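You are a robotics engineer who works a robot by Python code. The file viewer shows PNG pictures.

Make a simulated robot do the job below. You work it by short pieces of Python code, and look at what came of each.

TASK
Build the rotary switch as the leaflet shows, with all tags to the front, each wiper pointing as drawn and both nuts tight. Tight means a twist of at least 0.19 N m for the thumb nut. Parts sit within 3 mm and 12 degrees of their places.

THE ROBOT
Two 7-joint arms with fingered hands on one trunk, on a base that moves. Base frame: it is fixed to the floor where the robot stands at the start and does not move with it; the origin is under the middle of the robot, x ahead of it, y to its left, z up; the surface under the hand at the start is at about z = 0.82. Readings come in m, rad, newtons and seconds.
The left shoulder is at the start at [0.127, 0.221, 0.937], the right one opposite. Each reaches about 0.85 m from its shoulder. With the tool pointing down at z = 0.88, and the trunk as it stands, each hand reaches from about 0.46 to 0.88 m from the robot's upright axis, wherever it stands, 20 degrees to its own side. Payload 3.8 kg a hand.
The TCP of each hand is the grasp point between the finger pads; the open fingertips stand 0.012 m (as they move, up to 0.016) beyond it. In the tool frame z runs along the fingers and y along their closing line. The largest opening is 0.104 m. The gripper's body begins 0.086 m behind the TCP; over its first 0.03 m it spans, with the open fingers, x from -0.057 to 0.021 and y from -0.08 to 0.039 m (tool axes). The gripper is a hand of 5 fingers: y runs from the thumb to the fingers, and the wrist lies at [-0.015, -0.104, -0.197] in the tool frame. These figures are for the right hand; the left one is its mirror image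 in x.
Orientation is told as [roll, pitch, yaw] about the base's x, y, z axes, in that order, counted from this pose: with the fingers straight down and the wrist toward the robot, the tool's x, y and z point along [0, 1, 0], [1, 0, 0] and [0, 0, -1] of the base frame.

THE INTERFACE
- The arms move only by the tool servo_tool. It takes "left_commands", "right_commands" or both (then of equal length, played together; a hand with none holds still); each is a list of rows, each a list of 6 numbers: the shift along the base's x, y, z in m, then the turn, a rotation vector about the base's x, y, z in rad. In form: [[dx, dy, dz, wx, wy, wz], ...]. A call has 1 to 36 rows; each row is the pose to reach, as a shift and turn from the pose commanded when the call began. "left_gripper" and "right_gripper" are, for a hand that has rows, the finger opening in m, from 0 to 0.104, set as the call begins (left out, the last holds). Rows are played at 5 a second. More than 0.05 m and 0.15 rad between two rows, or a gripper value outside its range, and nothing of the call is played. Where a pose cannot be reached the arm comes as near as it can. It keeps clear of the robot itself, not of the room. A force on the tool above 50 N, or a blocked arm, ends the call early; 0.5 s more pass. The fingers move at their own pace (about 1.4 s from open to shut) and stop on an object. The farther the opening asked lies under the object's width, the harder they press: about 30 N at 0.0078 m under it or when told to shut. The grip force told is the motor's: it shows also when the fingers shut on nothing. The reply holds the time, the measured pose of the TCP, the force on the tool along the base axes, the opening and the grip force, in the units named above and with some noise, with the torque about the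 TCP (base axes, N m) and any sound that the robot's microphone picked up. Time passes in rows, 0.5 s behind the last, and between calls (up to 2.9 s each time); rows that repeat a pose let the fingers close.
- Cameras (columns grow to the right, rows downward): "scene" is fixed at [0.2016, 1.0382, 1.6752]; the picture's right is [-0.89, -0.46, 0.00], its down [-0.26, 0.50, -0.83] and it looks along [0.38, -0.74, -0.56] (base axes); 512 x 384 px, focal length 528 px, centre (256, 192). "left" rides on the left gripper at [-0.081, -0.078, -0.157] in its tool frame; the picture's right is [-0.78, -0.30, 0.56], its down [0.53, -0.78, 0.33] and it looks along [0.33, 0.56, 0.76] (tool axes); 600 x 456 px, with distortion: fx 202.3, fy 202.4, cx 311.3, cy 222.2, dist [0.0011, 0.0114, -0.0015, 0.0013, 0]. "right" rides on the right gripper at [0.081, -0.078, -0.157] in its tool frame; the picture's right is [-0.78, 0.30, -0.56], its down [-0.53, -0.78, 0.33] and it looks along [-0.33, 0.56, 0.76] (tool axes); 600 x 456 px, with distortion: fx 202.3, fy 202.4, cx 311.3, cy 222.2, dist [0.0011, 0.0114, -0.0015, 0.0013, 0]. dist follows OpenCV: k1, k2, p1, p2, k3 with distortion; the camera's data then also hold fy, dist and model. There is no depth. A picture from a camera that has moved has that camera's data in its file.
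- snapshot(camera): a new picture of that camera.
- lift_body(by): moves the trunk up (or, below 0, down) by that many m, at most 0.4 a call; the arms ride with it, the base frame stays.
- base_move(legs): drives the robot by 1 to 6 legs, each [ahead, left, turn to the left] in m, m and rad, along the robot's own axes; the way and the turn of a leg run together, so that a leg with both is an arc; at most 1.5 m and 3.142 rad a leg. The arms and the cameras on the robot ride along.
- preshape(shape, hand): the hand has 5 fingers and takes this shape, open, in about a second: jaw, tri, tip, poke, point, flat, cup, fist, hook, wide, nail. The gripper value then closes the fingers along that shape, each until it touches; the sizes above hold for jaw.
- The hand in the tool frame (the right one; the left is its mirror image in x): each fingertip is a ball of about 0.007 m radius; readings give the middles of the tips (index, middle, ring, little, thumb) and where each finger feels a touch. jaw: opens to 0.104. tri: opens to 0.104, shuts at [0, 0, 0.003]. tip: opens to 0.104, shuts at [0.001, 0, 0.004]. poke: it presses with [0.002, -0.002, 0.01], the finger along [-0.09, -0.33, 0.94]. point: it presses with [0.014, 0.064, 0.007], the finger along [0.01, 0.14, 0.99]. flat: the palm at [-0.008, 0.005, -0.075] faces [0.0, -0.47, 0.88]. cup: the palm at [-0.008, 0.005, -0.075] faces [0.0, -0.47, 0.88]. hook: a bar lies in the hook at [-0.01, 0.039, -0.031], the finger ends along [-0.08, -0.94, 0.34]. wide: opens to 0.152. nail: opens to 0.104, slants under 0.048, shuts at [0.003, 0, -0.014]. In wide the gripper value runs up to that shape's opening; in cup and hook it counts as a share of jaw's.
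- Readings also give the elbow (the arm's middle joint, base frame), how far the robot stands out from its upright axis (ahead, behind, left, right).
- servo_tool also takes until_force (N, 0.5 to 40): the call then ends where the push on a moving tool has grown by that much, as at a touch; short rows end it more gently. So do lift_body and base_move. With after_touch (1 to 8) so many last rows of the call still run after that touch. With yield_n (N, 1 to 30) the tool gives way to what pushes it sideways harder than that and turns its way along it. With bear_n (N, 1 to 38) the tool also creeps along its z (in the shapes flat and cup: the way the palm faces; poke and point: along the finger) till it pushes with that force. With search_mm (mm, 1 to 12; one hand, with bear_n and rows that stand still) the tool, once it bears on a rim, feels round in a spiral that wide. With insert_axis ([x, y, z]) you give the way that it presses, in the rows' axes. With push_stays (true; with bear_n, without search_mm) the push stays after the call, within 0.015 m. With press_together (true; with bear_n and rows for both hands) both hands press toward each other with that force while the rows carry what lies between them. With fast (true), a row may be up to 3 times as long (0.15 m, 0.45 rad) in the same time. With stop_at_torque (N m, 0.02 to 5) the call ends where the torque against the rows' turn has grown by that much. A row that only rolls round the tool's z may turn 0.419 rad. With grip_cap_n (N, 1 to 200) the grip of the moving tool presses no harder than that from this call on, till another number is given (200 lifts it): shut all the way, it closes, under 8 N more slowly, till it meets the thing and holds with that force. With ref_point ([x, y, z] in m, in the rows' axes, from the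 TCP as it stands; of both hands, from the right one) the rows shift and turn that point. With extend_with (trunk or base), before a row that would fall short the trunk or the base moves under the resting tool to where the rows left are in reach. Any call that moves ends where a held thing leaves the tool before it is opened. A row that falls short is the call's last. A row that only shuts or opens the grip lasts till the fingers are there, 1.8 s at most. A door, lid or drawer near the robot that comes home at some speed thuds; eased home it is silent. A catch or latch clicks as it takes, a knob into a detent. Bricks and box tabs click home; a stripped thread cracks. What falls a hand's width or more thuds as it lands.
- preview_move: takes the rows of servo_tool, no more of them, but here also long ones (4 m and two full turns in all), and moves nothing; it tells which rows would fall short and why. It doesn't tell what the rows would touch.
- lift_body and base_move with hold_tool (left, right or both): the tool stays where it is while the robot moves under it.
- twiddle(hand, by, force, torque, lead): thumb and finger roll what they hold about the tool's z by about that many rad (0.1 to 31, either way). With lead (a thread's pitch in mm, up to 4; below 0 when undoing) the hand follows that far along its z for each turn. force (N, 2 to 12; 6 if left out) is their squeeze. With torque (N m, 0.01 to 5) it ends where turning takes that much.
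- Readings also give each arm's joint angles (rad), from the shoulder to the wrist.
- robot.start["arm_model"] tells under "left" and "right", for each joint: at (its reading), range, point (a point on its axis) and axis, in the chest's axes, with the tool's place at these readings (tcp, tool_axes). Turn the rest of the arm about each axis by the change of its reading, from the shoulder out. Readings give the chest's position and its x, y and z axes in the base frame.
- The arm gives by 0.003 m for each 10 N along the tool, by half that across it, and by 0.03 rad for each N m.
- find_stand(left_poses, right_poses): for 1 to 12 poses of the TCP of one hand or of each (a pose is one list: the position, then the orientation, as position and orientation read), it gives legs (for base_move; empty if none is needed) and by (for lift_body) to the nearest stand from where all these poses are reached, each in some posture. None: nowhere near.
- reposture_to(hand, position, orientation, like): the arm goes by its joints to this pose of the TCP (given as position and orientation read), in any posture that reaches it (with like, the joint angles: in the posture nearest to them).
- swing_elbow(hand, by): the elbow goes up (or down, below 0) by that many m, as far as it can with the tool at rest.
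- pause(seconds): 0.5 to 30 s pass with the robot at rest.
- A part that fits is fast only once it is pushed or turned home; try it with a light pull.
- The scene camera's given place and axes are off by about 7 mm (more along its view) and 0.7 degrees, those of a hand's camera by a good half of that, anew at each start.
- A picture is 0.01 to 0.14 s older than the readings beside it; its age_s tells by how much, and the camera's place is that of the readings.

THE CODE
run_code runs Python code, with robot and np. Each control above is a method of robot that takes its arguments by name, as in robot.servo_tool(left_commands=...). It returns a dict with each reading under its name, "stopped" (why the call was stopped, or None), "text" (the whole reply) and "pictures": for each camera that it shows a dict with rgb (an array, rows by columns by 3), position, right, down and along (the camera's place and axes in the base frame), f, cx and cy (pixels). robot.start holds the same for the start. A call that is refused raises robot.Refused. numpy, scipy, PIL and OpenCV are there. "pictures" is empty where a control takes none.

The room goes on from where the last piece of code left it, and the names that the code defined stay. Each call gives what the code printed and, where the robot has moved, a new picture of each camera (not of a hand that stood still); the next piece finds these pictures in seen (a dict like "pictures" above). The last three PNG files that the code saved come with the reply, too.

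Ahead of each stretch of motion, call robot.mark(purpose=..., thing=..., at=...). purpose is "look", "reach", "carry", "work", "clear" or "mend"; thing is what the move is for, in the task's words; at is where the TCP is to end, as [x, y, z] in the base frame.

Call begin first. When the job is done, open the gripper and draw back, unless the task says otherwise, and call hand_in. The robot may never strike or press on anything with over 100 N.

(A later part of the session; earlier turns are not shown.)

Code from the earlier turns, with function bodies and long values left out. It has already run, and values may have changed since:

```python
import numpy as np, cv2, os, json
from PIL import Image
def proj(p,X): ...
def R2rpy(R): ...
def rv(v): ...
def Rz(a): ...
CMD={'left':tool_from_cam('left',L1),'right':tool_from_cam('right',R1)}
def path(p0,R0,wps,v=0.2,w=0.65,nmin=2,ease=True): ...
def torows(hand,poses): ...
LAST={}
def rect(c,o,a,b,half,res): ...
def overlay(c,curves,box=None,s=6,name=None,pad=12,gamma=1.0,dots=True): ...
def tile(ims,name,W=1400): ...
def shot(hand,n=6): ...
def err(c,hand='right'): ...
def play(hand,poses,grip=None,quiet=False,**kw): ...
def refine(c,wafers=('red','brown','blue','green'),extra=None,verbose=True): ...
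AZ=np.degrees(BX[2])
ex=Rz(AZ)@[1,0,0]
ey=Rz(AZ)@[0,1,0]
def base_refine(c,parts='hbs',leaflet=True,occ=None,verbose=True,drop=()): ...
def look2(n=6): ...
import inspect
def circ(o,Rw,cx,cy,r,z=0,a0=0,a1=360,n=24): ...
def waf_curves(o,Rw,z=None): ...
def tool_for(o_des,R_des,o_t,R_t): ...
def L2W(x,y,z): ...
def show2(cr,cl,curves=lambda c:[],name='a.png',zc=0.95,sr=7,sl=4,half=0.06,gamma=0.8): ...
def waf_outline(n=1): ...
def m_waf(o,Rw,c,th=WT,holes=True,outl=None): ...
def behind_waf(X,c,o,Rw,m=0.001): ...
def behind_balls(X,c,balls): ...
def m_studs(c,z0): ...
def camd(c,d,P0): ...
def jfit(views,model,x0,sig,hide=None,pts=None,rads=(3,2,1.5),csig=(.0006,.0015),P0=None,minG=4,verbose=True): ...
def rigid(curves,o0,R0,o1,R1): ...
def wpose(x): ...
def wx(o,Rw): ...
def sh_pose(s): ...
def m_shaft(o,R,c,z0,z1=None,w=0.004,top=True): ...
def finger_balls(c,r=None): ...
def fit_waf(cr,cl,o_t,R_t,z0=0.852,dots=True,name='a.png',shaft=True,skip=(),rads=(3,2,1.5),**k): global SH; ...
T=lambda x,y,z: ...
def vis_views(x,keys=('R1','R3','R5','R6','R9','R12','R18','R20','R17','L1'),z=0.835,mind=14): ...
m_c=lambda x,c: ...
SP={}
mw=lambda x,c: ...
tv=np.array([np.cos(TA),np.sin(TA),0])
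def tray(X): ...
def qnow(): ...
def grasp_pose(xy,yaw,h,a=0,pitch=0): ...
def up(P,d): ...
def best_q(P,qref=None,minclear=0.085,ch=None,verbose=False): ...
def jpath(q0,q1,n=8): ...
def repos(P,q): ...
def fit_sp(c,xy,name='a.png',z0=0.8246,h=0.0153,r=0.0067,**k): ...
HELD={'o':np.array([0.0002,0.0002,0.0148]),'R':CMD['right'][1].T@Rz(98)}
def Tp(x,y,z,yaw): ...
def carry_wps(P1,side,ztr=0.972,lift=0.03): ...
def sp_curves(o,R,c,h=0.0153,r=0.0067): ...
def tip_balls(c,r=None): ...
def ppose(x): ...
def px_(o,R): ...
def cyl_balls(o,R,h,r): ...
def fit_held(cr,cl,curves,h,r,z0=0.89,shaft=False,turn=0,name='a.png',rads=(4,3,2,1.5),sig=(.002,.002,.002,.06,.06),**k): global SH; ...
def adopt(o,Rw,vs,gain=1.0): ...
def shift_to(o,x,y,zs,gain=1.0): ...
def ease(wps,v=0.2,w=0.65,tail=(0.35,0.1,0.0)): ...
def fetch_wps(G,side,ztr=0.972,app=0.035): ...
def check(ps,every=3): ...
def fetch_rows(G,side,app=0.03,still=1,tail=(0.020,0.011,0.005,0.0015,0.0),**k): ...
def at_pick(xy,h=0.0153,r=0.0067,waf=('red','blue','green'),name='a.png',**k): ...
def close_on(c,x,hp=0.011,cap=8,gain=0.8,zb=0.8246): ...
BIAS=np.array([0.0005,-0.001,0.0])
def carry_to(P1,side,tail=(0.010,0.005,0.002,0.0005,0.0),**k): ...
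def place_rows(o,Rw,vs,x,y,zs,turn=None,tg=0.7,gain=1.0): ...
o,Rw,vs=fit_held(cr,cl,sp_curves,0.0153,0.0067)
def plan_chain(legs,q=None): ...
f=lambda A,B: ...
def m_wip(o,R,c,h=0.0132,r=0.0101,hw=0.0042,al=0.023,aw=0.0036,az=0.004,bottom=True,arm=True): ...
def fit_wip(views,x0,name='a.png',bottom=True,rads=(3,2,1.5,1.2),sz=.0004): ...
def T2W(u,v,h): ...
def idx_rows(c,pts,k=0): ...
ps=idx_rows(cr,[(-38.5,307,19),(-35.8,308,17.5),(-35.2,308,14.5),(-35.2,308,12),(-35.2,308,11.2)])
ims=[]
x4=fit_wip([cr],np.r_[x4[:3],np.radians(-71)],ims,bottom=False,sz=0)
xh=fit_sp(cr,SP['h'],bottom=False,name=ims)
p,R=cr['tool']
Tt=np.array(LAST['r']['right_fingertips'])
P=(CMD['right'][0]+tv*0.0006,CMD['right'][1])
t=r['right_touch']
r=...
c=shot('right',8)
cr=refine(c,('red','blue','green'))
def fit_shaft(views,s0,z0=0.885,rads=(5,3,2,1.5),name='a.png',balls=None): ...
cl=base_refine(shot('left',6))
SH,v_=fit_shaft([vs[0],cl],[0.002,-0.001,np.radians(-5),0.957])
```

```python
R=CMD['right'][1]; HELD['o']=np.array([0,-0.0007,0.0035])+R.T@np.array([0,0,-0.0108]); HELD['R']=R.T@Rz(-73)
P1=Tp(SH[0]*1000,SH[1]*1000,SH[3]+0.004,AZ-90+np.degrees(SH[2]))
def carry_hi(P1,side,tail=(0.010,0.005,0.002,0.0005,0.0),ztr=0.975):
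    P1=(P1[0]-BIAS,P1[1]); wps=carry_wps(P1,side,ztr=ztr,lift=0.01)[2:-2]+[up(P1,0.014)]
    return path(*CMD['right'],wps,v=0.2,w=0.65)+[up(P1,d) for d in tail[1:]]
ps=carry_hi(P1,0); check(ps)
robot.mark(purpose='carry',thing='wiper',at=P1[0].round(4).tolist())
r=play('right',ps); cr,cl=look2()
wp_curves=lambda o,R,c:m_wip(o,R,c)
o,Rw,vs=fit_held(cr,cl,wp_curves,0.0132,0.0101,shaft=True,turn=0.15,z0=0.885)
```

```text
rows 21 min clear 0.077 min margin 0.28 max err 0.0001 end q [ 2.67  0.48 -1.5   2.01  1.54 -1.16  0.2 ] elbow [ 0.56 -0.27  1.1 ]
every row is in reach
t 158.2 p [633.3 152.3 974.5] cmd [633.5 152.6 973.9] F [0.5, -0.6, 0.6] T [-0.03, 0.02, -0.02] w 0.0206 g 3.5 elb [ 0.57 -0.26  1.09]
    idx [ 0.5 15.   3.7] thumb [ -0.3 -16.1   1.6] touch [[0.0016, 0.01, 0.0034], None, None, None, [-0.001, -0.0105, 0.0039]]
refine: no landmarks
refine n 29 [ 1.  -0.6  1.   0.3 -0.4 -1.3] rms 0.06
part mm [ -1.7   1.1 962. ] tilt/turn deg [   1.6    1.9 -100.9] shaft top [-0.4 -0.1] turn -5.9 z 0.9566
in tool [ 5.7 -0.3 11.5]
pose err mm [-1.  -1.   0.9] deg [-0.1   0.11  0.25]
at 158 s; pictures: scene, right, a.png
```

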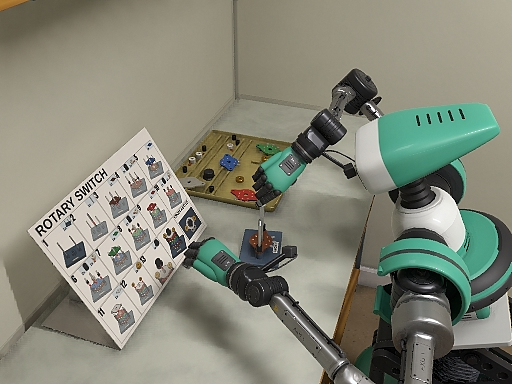

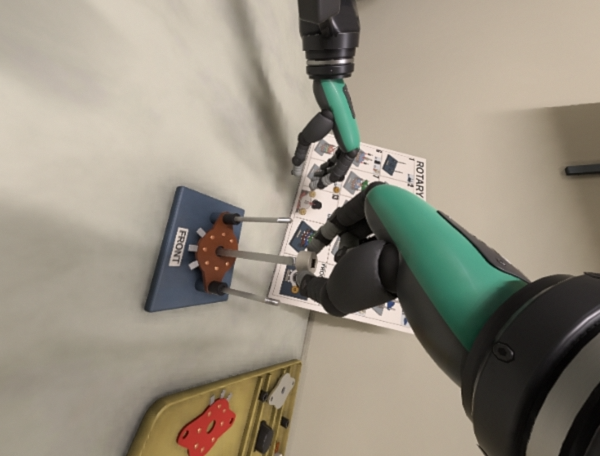

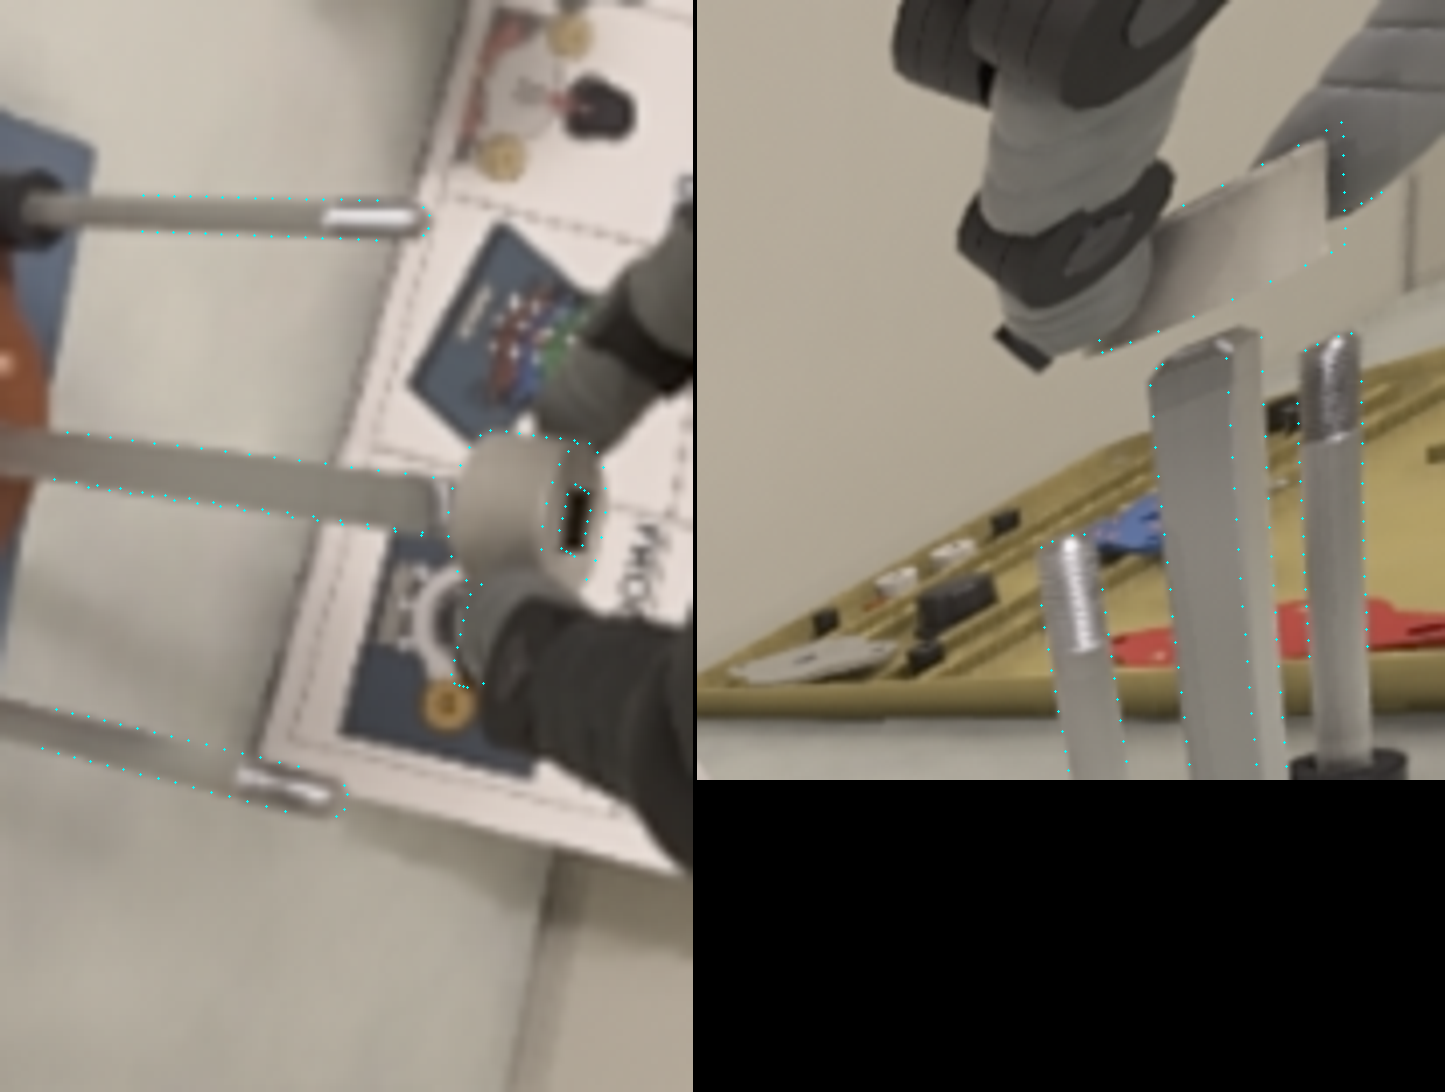

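```python
cr,cl=base_refine(shot('right',16)),base_refine(shot('left',16))
def zoom(c,box,s,lo=None,hi=None,g=1.0):
    a=c['f32'][box[1]:box[3],box[0]:box[2]]; lo=a.min() if lo is None else lo; hi=a.max() if hi is None else hi
    return Image.fromarray((255*np.clip((a-lo)/(hi-lo),0,1)**g).astype(np.uint8)).resize(((box[2]-box[0])*s,(box[3]-box[1])*s),Image.LANCZOS)
tile([zoom(cr,(285,240,330,292),18),zoom(cl,(510,10,600,95),11,60,200)],'a.png',W=1900)
top=o+Rw[:,2]*0.0132
im,val,W=rect(vs[0],top,-ey,-ex,0.014,0.00004); Image.fromarray(np.clip(im*1.4,0,255).astype(np.uint8)).save('b.png')
```

```text
refine: no landmarks
refine n 29 [ 1.  -0.6  1.   0.3 -0.4 -1.3] rms 0.06
at 158 s; pictures: a.png, b.png
```

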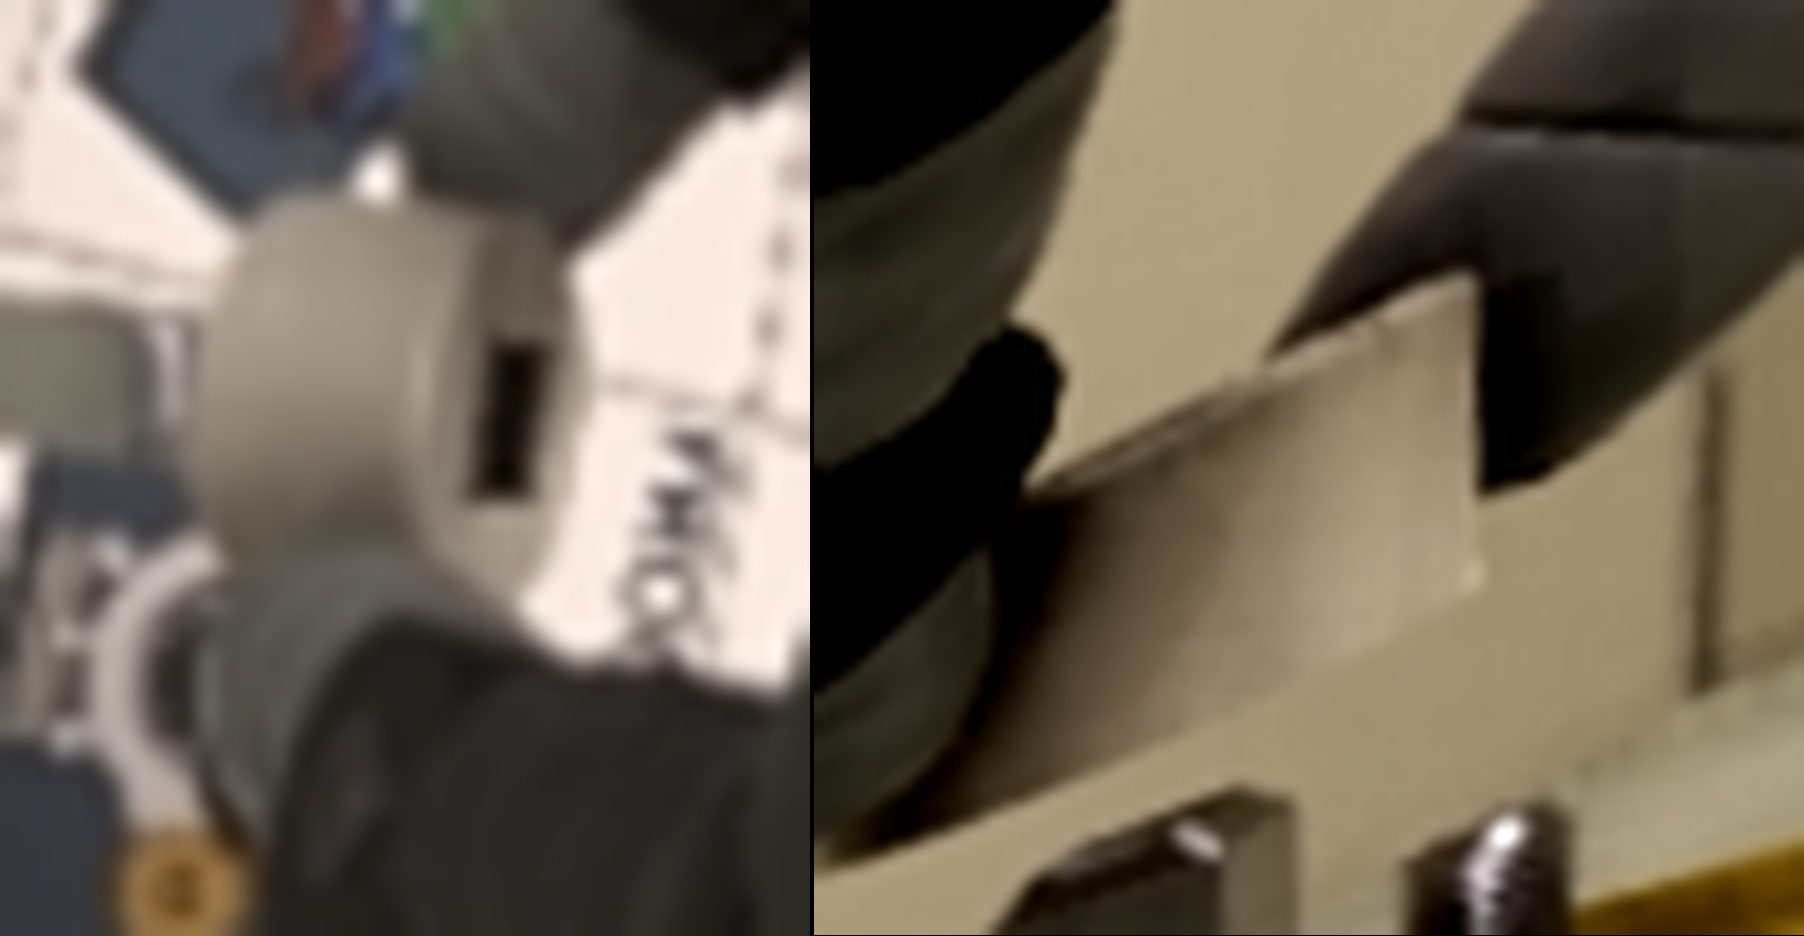

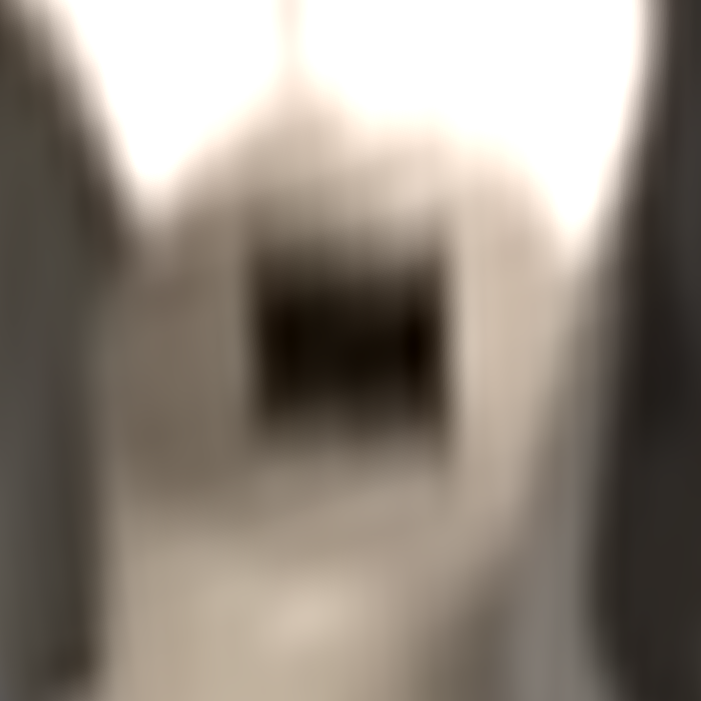

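```python
p,R=vs[0]['tool']; HELD['o']=R.T@(o+ex*0.0009+ey*0.0003-p); HELD['R']=R.T@Rz(AZ-90)
wp_curves=lambda o,R,c:m_wip(o,R,c,arm=False,hw=0.004)
o,Rw,vs=fit_held(vs[0],vs[1],wp_curves,0.0132,0.0101,shaft=True,turn=0.1,z0=0.885,rads=(3,2,1.5,1.2),minG=2.5)
tile([overlay(c,wp_curves(o,Rw,c)+m_shaft(*sh_pose(SH),c,0.945),s=s,pad=5,gamma=0.9) for c,s in zip(vs,(18,10))],'a.png',W=1900)
```

```text
part mm [ -0.4   1.2 961.8] tilt/turn deg [  2.5   1.1 -88.3] shaft top [-0.4 -0.1] turn -5.8 z 0.9565
in tool [ 5.1  0.4 12.4]
pose err mm [-0.9 -1.   1. ] deg [-0.11  0.1   0.24]
at 158 s; pictures: a.png
```

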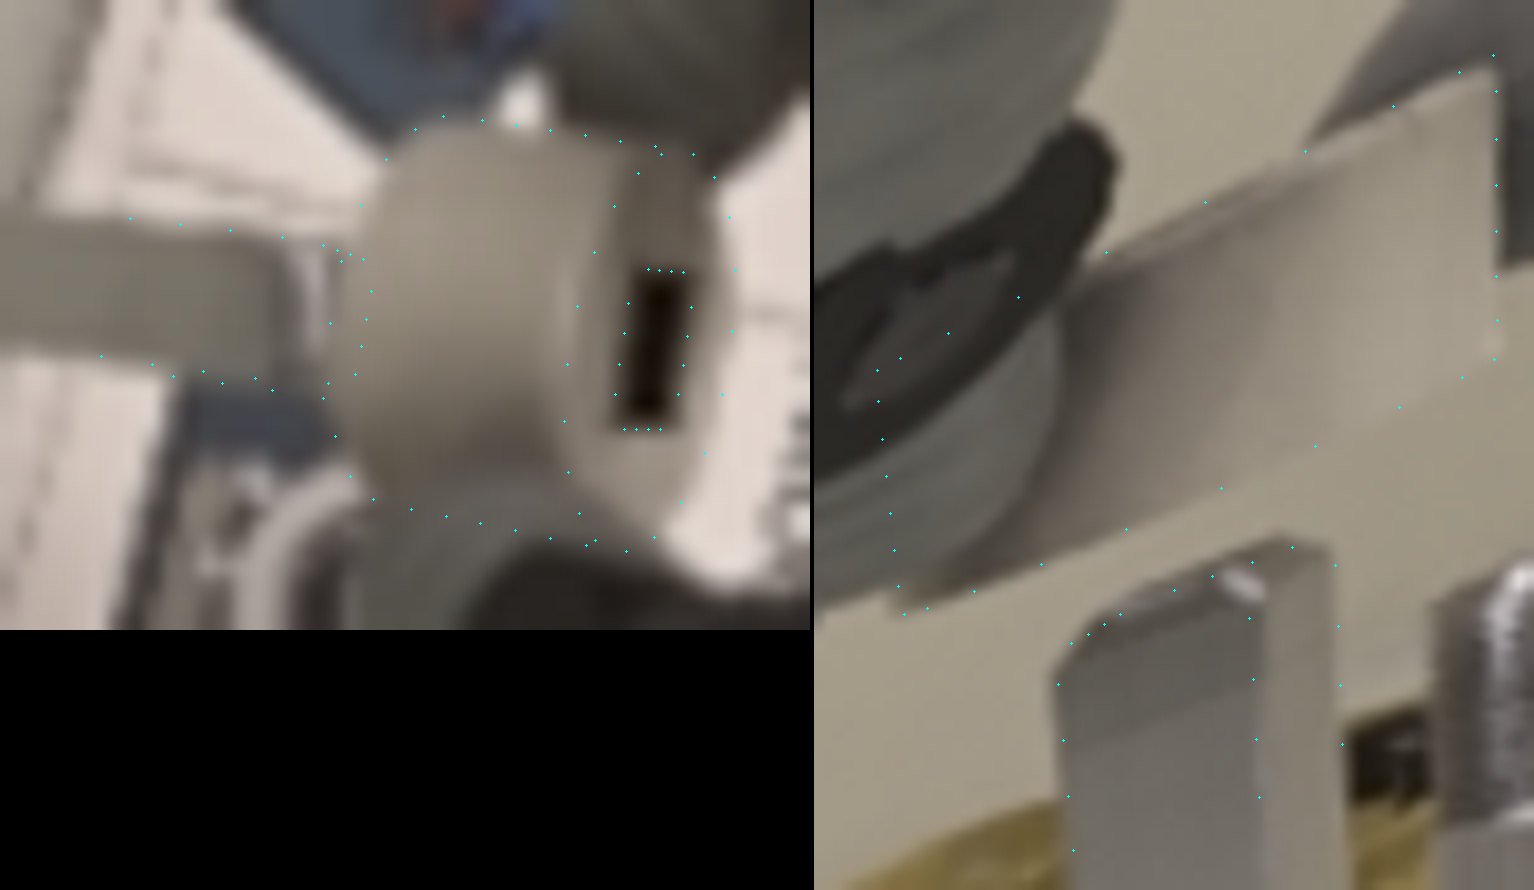

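```python
zt=SH[3]
ps=place_rows(o,Rw,vs,SH[0]*1000,SH[1]*1000,[zt+0.004,zt+0.0025,zt+0.001,zt-0.0005,zt-0.002,zt-0.005,zt-0.008,zt-0.011],turn=-6.5,tg=0.8)
robot.mark(purpose='carry',thing='wiper',at=ps[-1][0].round(4).tolist())
p,R=vs[0]['tool']; HELD['o']=R.T@(o-p); HELD['R']=R.T@Rw
r=play('right',ps,until_force=2.0)
cr,cl=look2(); o,Rw,vs=fit_held(cr,cl,wp_curves,0.0132,0.0101,shaft=True,turn=0.05,z0=0.885,rads=(3,2,1.5,1.2),minG=2.5)
```

```text
t 160.1 p [633.9 152.2 968.5] cmd [633.7 152.1 968.5] F [-0.1, 0.1, -0.7] T [-0.02, 0.01, 0.01] w 0.02 g 3.8 elb [ 0.57 -0.24  1.1 ]
    idx [ 1.3 14.1  4.3] thumb [ -0.3 -16.1   1.6] touch [[0.001, 0.0102, 0.0045], None, None, None, [0.0002, -0.0112, 0.0032]]
    >> stopped in row 7 (right hand): the force on the tool changed by as much as was asked; the commanded pose now lies on the row's line, as far along as the tool got
refine n 6 [-0.1  0.1 -0.5 -0.8  0.5  0.2] rms 0.05
refine n 29 [ 1.1 -0.6  0.8  0.2 -0.2 -1.3] rms 0.06
part mm [ -0.4   0.9 955.1] tilt/turn deg [  2.6   4.8 -93.7] shaft top [-1.1  0.3] turn -6.3 z 0.9565
in tool [ 6.   0.4 11.8]
pose err mm [-0.2 -0.2 -0.4] deg [-0.11  0.   -0.2 ]
at 160 s; pictures: scene, right, a.png
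```

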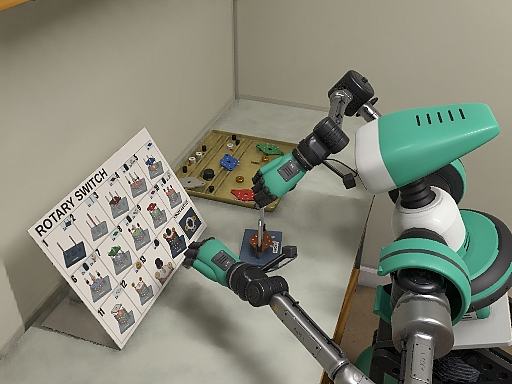

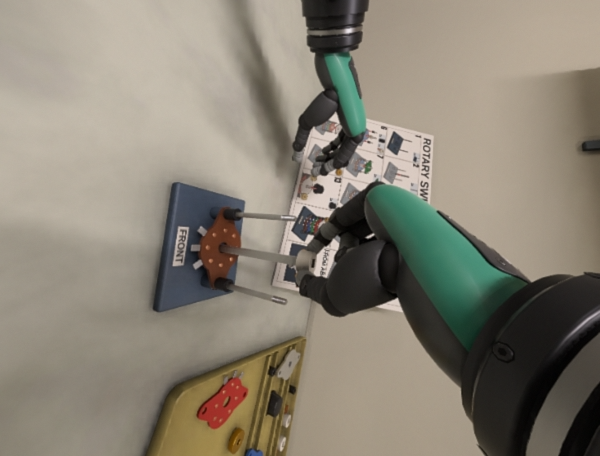

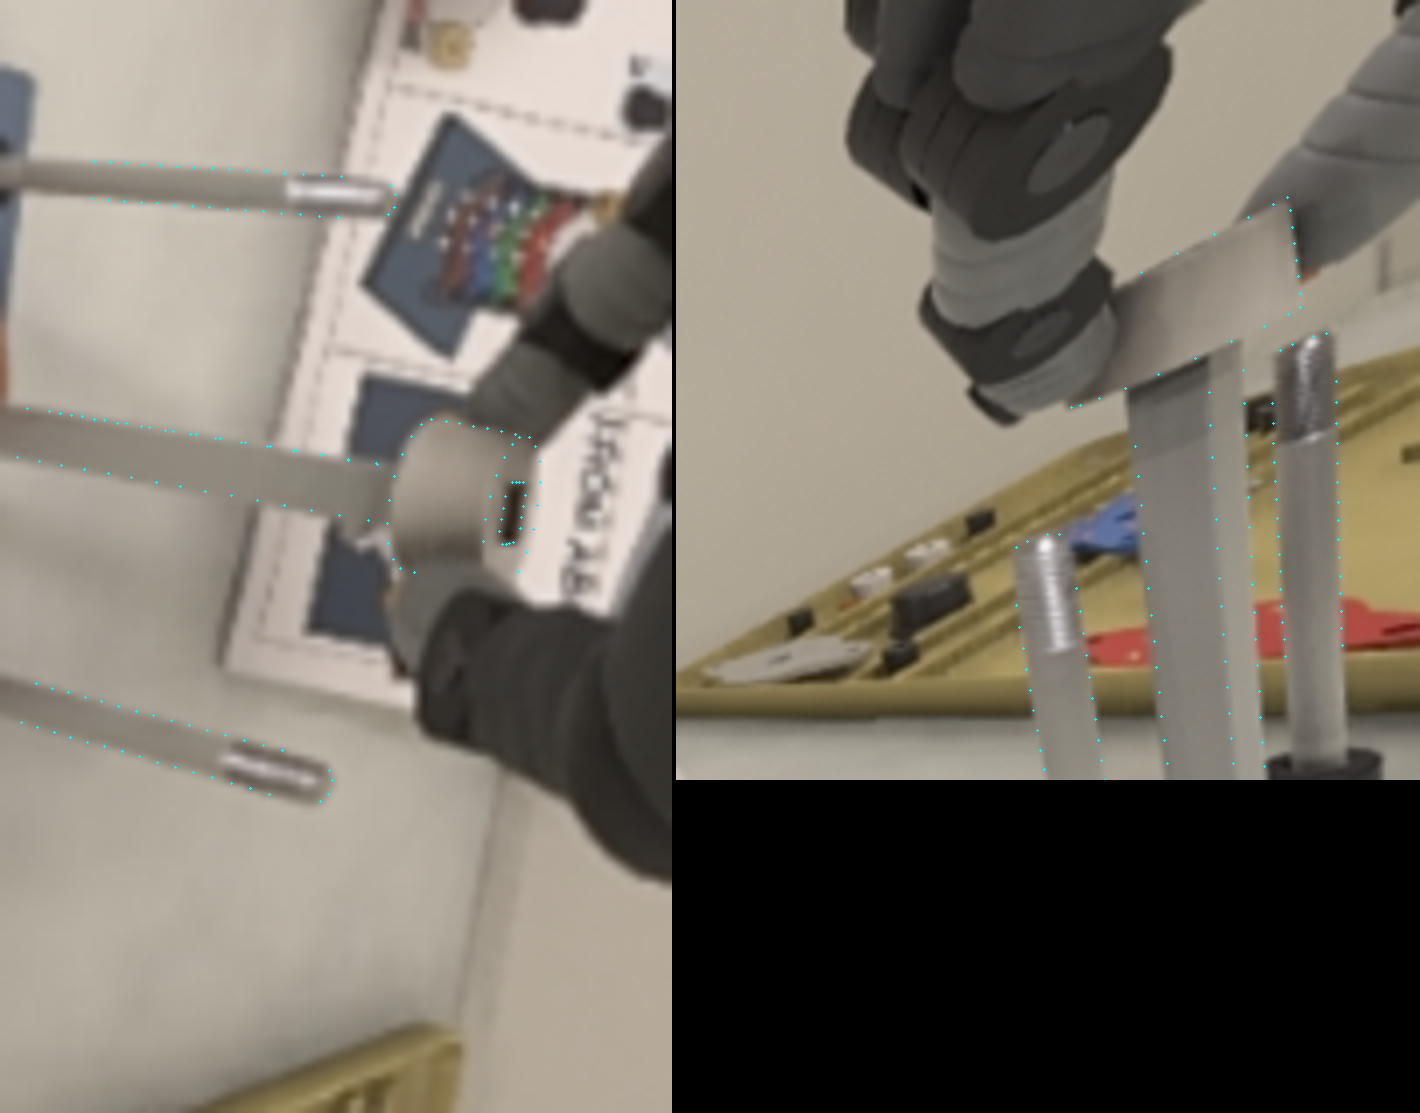

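```python
cr,cl=base_refine(shot('right',16)),base_refine(shot('left',16))
p,R=vs[0]['tool']; HELD['o']=R.T@(o-p); HELD['R']=R.T@Rw
o,Rw,vs=fit_held(cr,cl,wp_curves,0.0132,0.0101,shaft=True,turn=0.05,z0=0.885,rads=(2,1.5,1.2),minG=2.5,name='b.png')
tile([overlay(c,m_wip(o,Rw,c,hw=.004)+m_shaft(*sh_pose(SH),c,0.94),s=s,pad=5,gamma=0.9) for c,s in zip(vs,(16,11))],'a.png',W=1900)
```

```text
refine n 6 [-0.1  0.1 -0.5 -0.8  0.5  0.2] rms 0.05
refine n 29 [ 1.1 -0.6  0.8  0.2 -0.2 -1.3] rms 0.06
part mm [ -0.4   1.  955.1] tilt/turn deg [  2.7   4.8 -92.6] shaft top [-1.1  0.3] turn -6.3 z 0.9565
in tool [ 6.   0.4 11.8]
pose err mm [-0.2 -0.2 -0.4] deg [-0.11  0.   -0.2 ]
at 160 s; pictures: b.png, a.png
```

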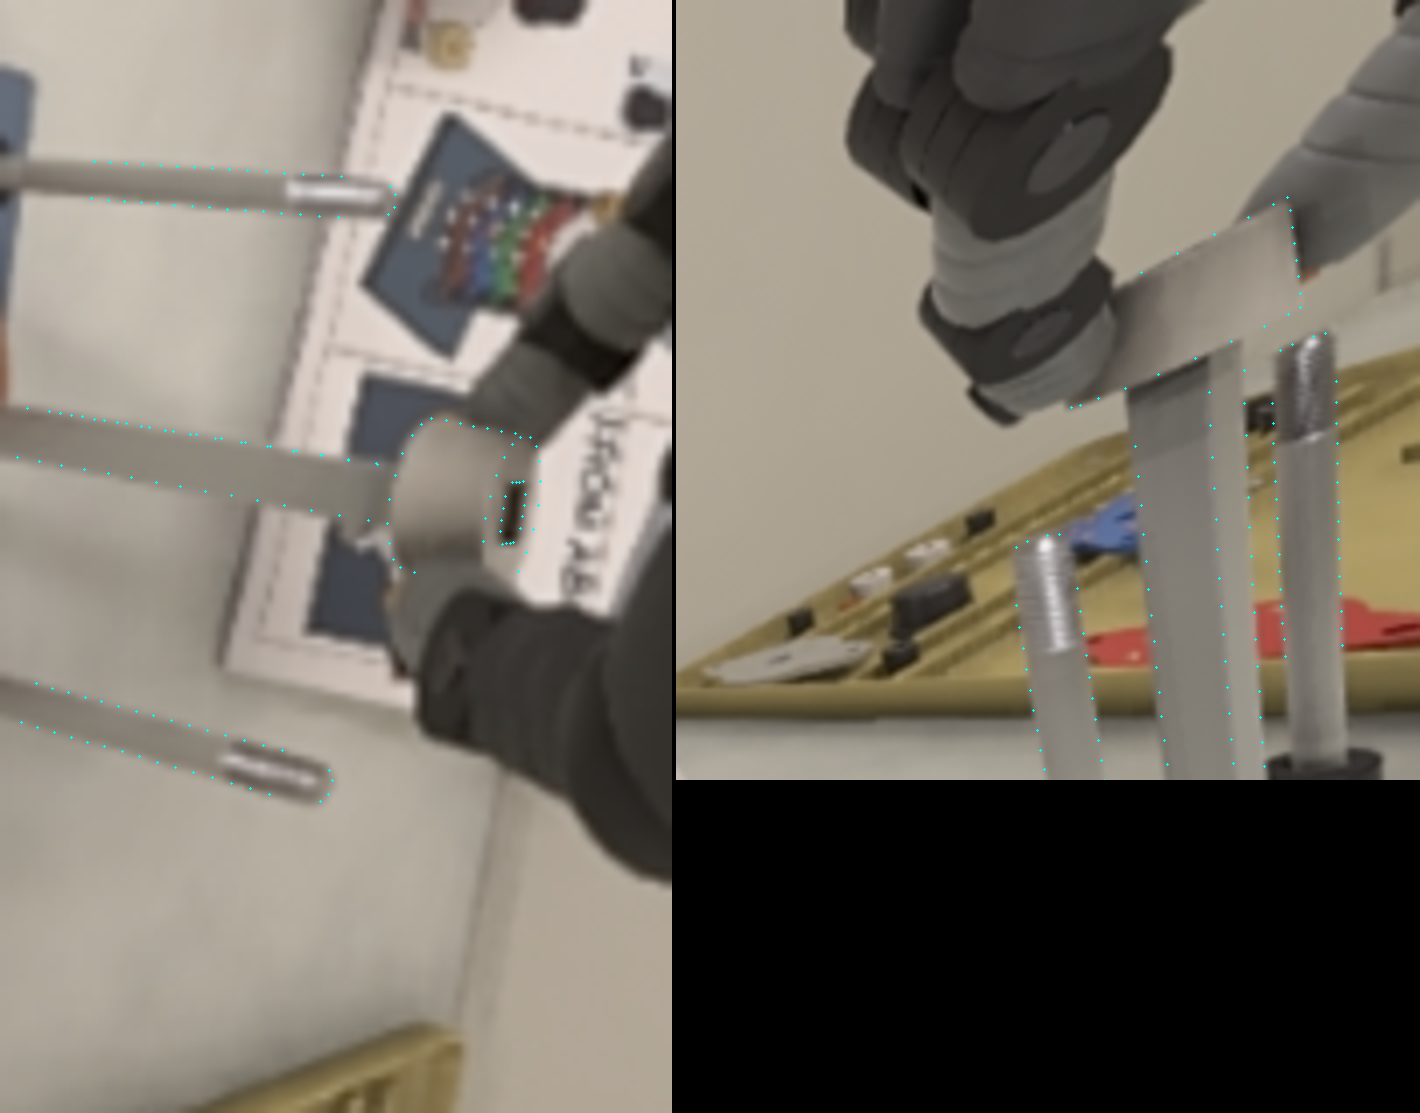

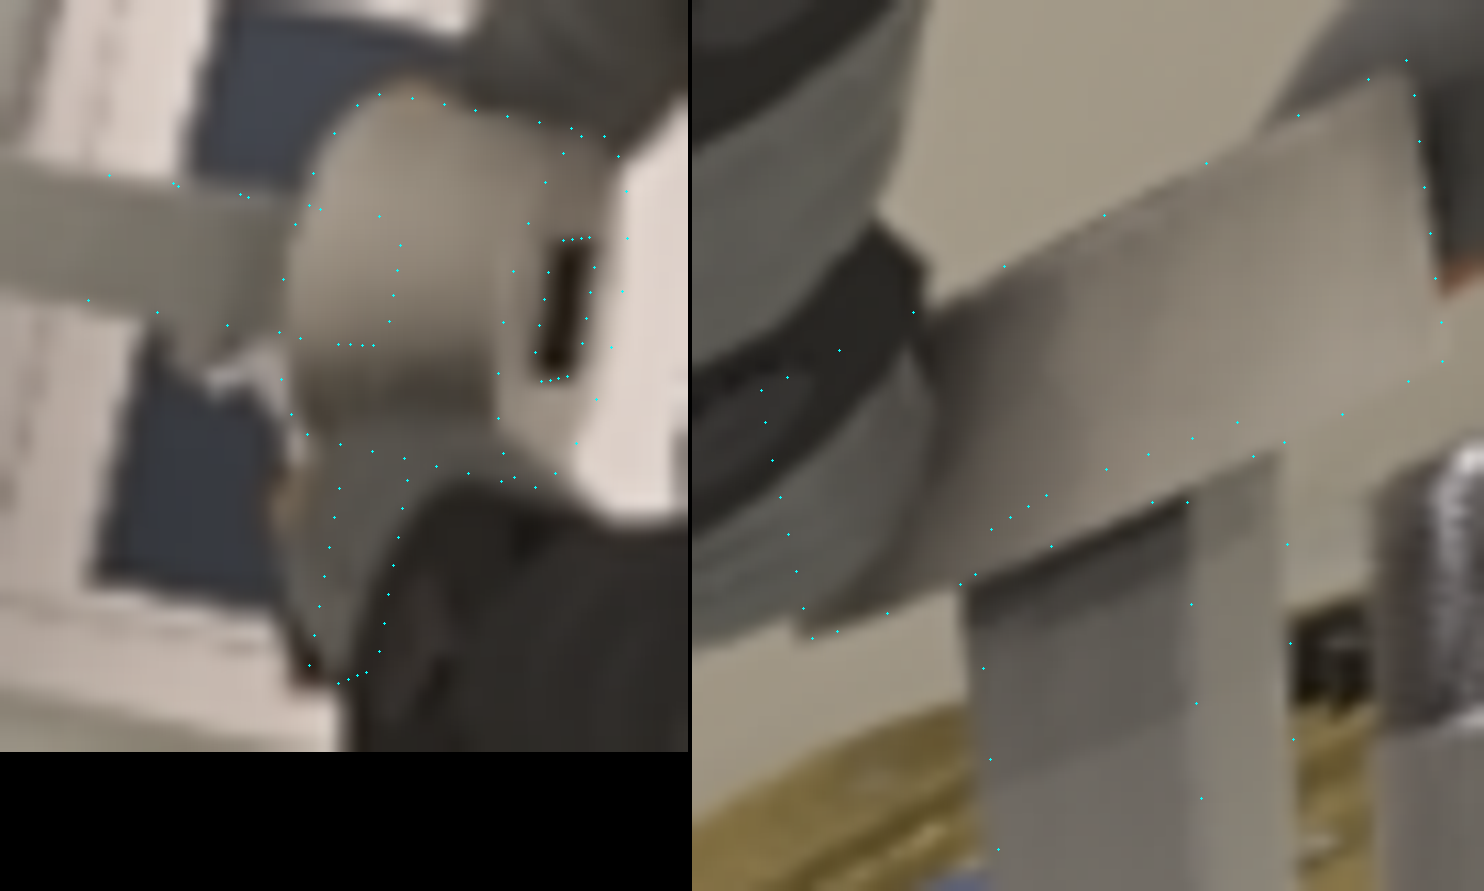

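```python
ims=[]
for c_,s in zip(vs,(30,24)):
    cur=[]
    for t in (-92,-96,-100,-104):
        Rq=Rw@Rz(t+92.6); cur.append(np.array([o+Rq@np.array([0.023,-0.0036,z]) for z in (0.0025,0.004)]))
    uv=proj(c_,cur[1]).mean(0); box=(int(uv[0]-14),int(uv[1]-14),int(uv[0]+14),int(uv[1]+14))
    ims.append(overlay(c_,cur,box=box,s=s,gamma=0.8,dots=False))
tile(ims,'a.png',W=1900)
```

```text
at 160 s; pictures: a.png
```

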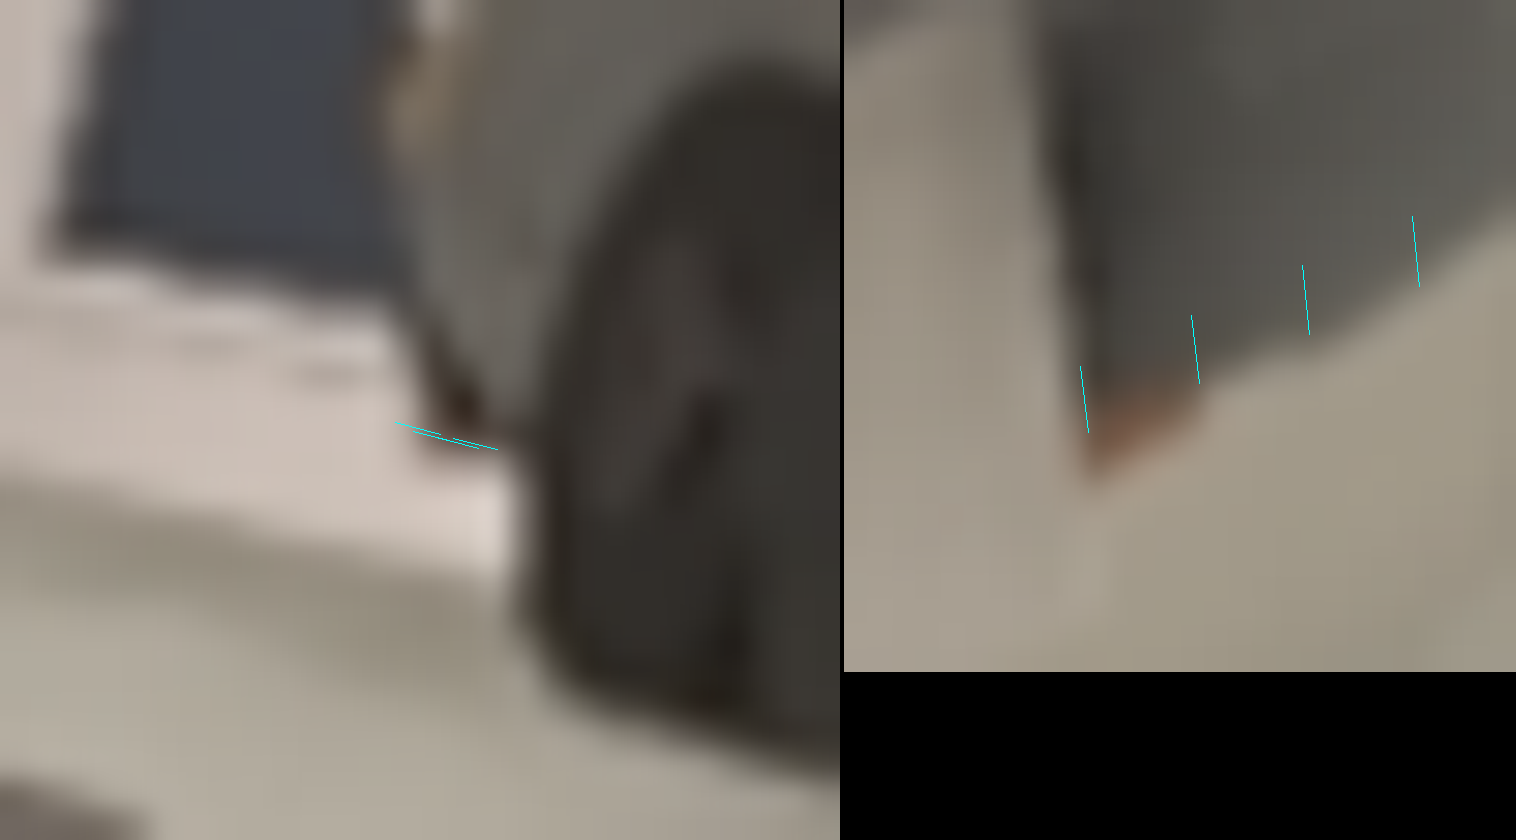

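```python
Rw2=rv(ex*np.radians(0.8))@Rw@Rz(-3.4)
z=o[2]
ps=place_rows(o,Rw2,vs,SH[0]*1000,SH[1]*1000,[z+0.0003,z+0.0002,z,z-0.001,z-0.0025,z-0.005,z-0.008,z-0.011],tg=1.0)
p,R=vs[0]['tool']; HELD['o']=R.T@(o-p); HELD['R']=R.T@Rw2
r=play('right',ps,until_force=2.5)
cr,cl=look2(); o,Rw,vs=fit_held(cr,cl,wp_curves,0.0132,0.0101,shaft=True,turn=0.03,z0=0.885,rads=(3,2,1.5,1.2),minG=2.5)
```

```text
t 161.3 p [633.7 151.5 968.7] cmd [632.1 151.6 957.2] F [-0.1, 1.0, 0.0] T [-0.01, 0.03, -0.02] w 0.0201 g 4.0 elb [ 0.56 -0.24  1.1 ]
    idx [-0.1 14.8  4.4] thumb [ -0.3 -16.1   1.6] touch [[0.0014, 0.0098, 0.0037], None, None, None, [0.0001, -0.0115, 0.0029]]
refine n 4 [ 0.7 -0.8 -0.6 -0.7  0.9 -2.2] rms 0.07
refine n 29 [ 1.1 -0.6  0.9  0.1 -0.2 -1.3] rms 0.07
part mm [ -0.2   0.  955.7] tilt/turn deg [  0.2   0.3 -95.3] shaft top [-0.3  0.3] turn -6.5 z 0.9565
in tool [ 5.8  0.5 11.9]
pose err mm [ 0.7 -0.3 11.3] deg [ 0.29  0.88 -0.22]
at 161 s; pictures: scene, right, a.png
```

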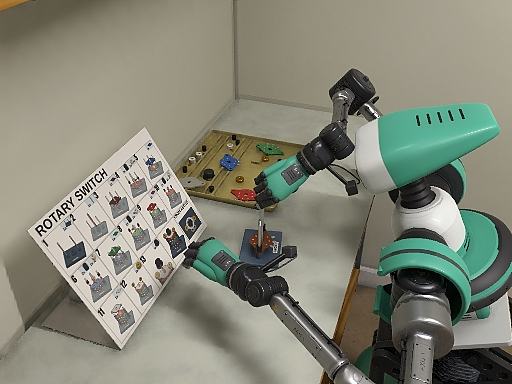

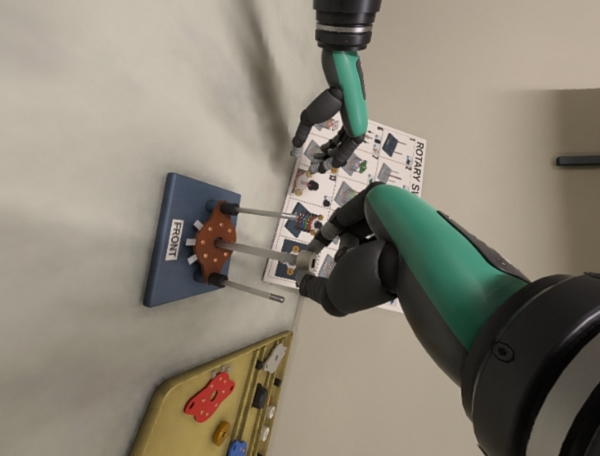

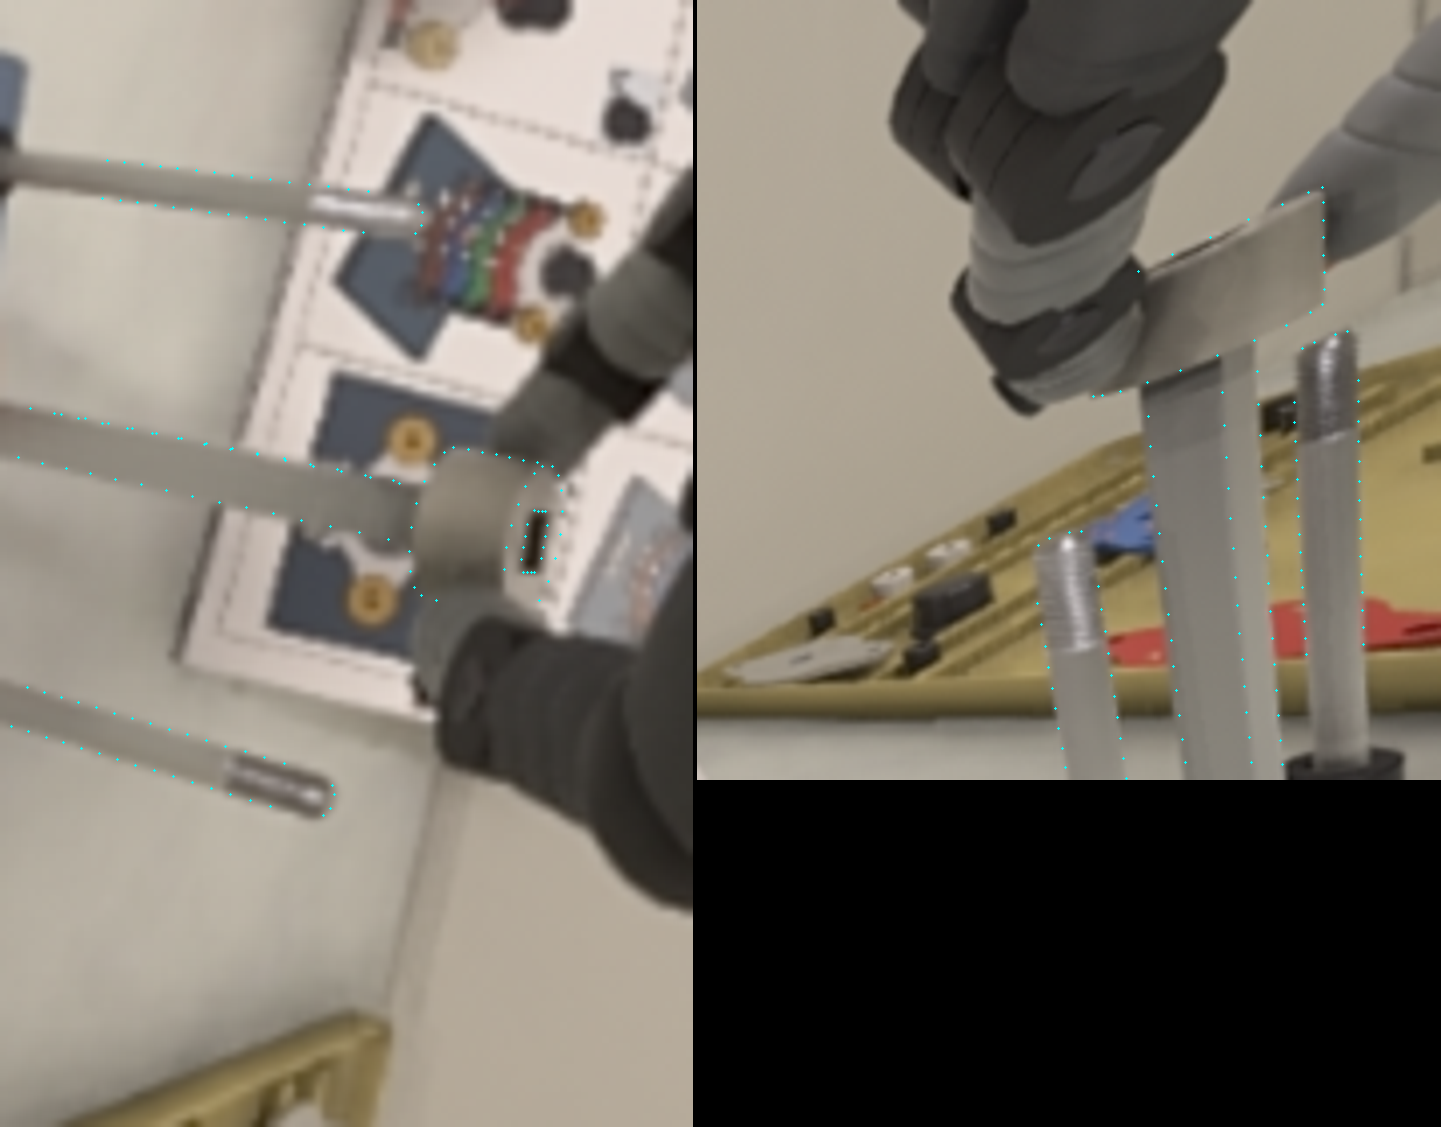

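```python
_src=inspect.getsource(play).replace("elif 'commanded pose is now' in r['text'] or r.get('stopped')","elif 'commanded pose is now' in r['text'] or r.get('stopped') or 'out of reach' in r['text']").replace("    if not quiet: brief(r,hand)","    if 'out of reach' in r['text']: print('!!',[l for l in r['text'].split('\\n') if 'out of reach' in l])\n    if not quiet: brief(r,hand)")
exec(_src)
p,R=vs[0]['tool']; CMD['right']=(p.copy(),R.copy()); HELD['o']=R.T@(o-p); HELD['R']=R.T@Rw
ax=R[:,1]*[1,1,0]; ax/=np.linalg.norm(ax); print(np.degrees(R2rpy(R)))
def prev(ps):
    t=robot.preview_move(right_commands=torows('right',ps))['text']; return t.split('\nright finger')[0][:230]
for dl,dy in ((0,0),(1,0),(2,0),(3,0),(0,2),(0,4),(1,2),(2,2)):
    Q=Rz(dy)@rv(ax*np.radians(dl)); ps=[(o+Q@(p-o)+[0,0,-d],Q@R) for d in (0,0.002,0.004,0.006,0.008,0.010,0.012)]
    print(dl,dy,np.degrees(R2rpy(Q@R)).round(1),prev(ps))
```

```text
[-41.6228   1.6315  77.3695]
0 0 [-41.6   1.6  77.4] right hand would fall short: row 5, 6, 7 (row 5: the arm would meet the robot's body; short by 0.004 m and 0.0 rad; another posture of the arm reaches the last pose; with extend_with the robot looks for a place from which the rows
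1 0 [-40.6   1.6  77.4] every row is in reach
2 0 [-39.6   1.6  77.4] every row is in reach
3 0 [-38.6   1.6  77.5] every row is in reach
0 2 [-41.6   1.6  79.4] every row is in reach
0 4 [-41.6   1.6  81.4] every row is in reach
1 2 [-40.6   1.6  79.4] every row is in reach
2 2 [-39.6   1.6  79.4] every row is in reach
at 161 s; pictures: scene
```

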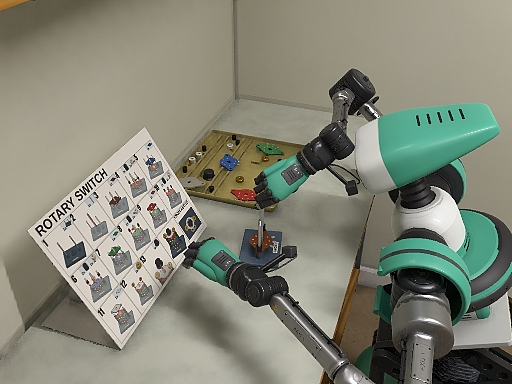

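```python
Q=Rz(0.3)@rv(ax*np.radians(1.0)); dxy=(L2W(SH[0]*1000,SH[1]*1000,0)-o)*[1,1,0]
ps=[(o+dxy+Q@(p-o)+[0,0,-d],Q@R) for d in (0.0003,0.0012,0.0025,0.004,0.006,0.009,0.012)]
r=play('right',ps,until_force=2.5)
cr,cl=look2(); o,Rw,vs=fit_held(cr,cl,wp_curves,0.0132,0.0101,shaft=True,turn=0.03,z0=0.885,rads=(3,2,1.5,1.2),minG=2.5)
```

```text
t 163.0 p [632.5 151.6 956.4] cmd [632.7 151.4 956.6] F [0.4, 1.2, -0.1] T [0.01, 0.0, 0.01] w 0.0201 g 3.6 elb [ 0.57 -0.24  1.1 ]
    idx [-0.1 14.8  4.4] thumb [ -0.3 -16.1   1.6] touch [[0.001, 0.0099, 0.0027], None, None, None, [-0.0001, -0.0109, 0.0026]]
refine n 4 [ 0.4 -0.3 -0.3 -0.5  0.5 -0.9] rms 0.08
refine n 29 [ 1.  -0.6  0.9  0.3 -0.3 -1.3] rms 0.07
part mm [ -0.9   0.5 945.1] tilt/turn deg [  0.9   2.4 -94.4] shaft top [-0.8  0.4] turn -5.6 z 0.9565
in tool [ 5.9  0.4 11.5]
pose err mm [-0.4 -0.1  1.1] deg [ 0.06 -0.31  0.24]
at 163 s; pictures: scene, right, a.png
```

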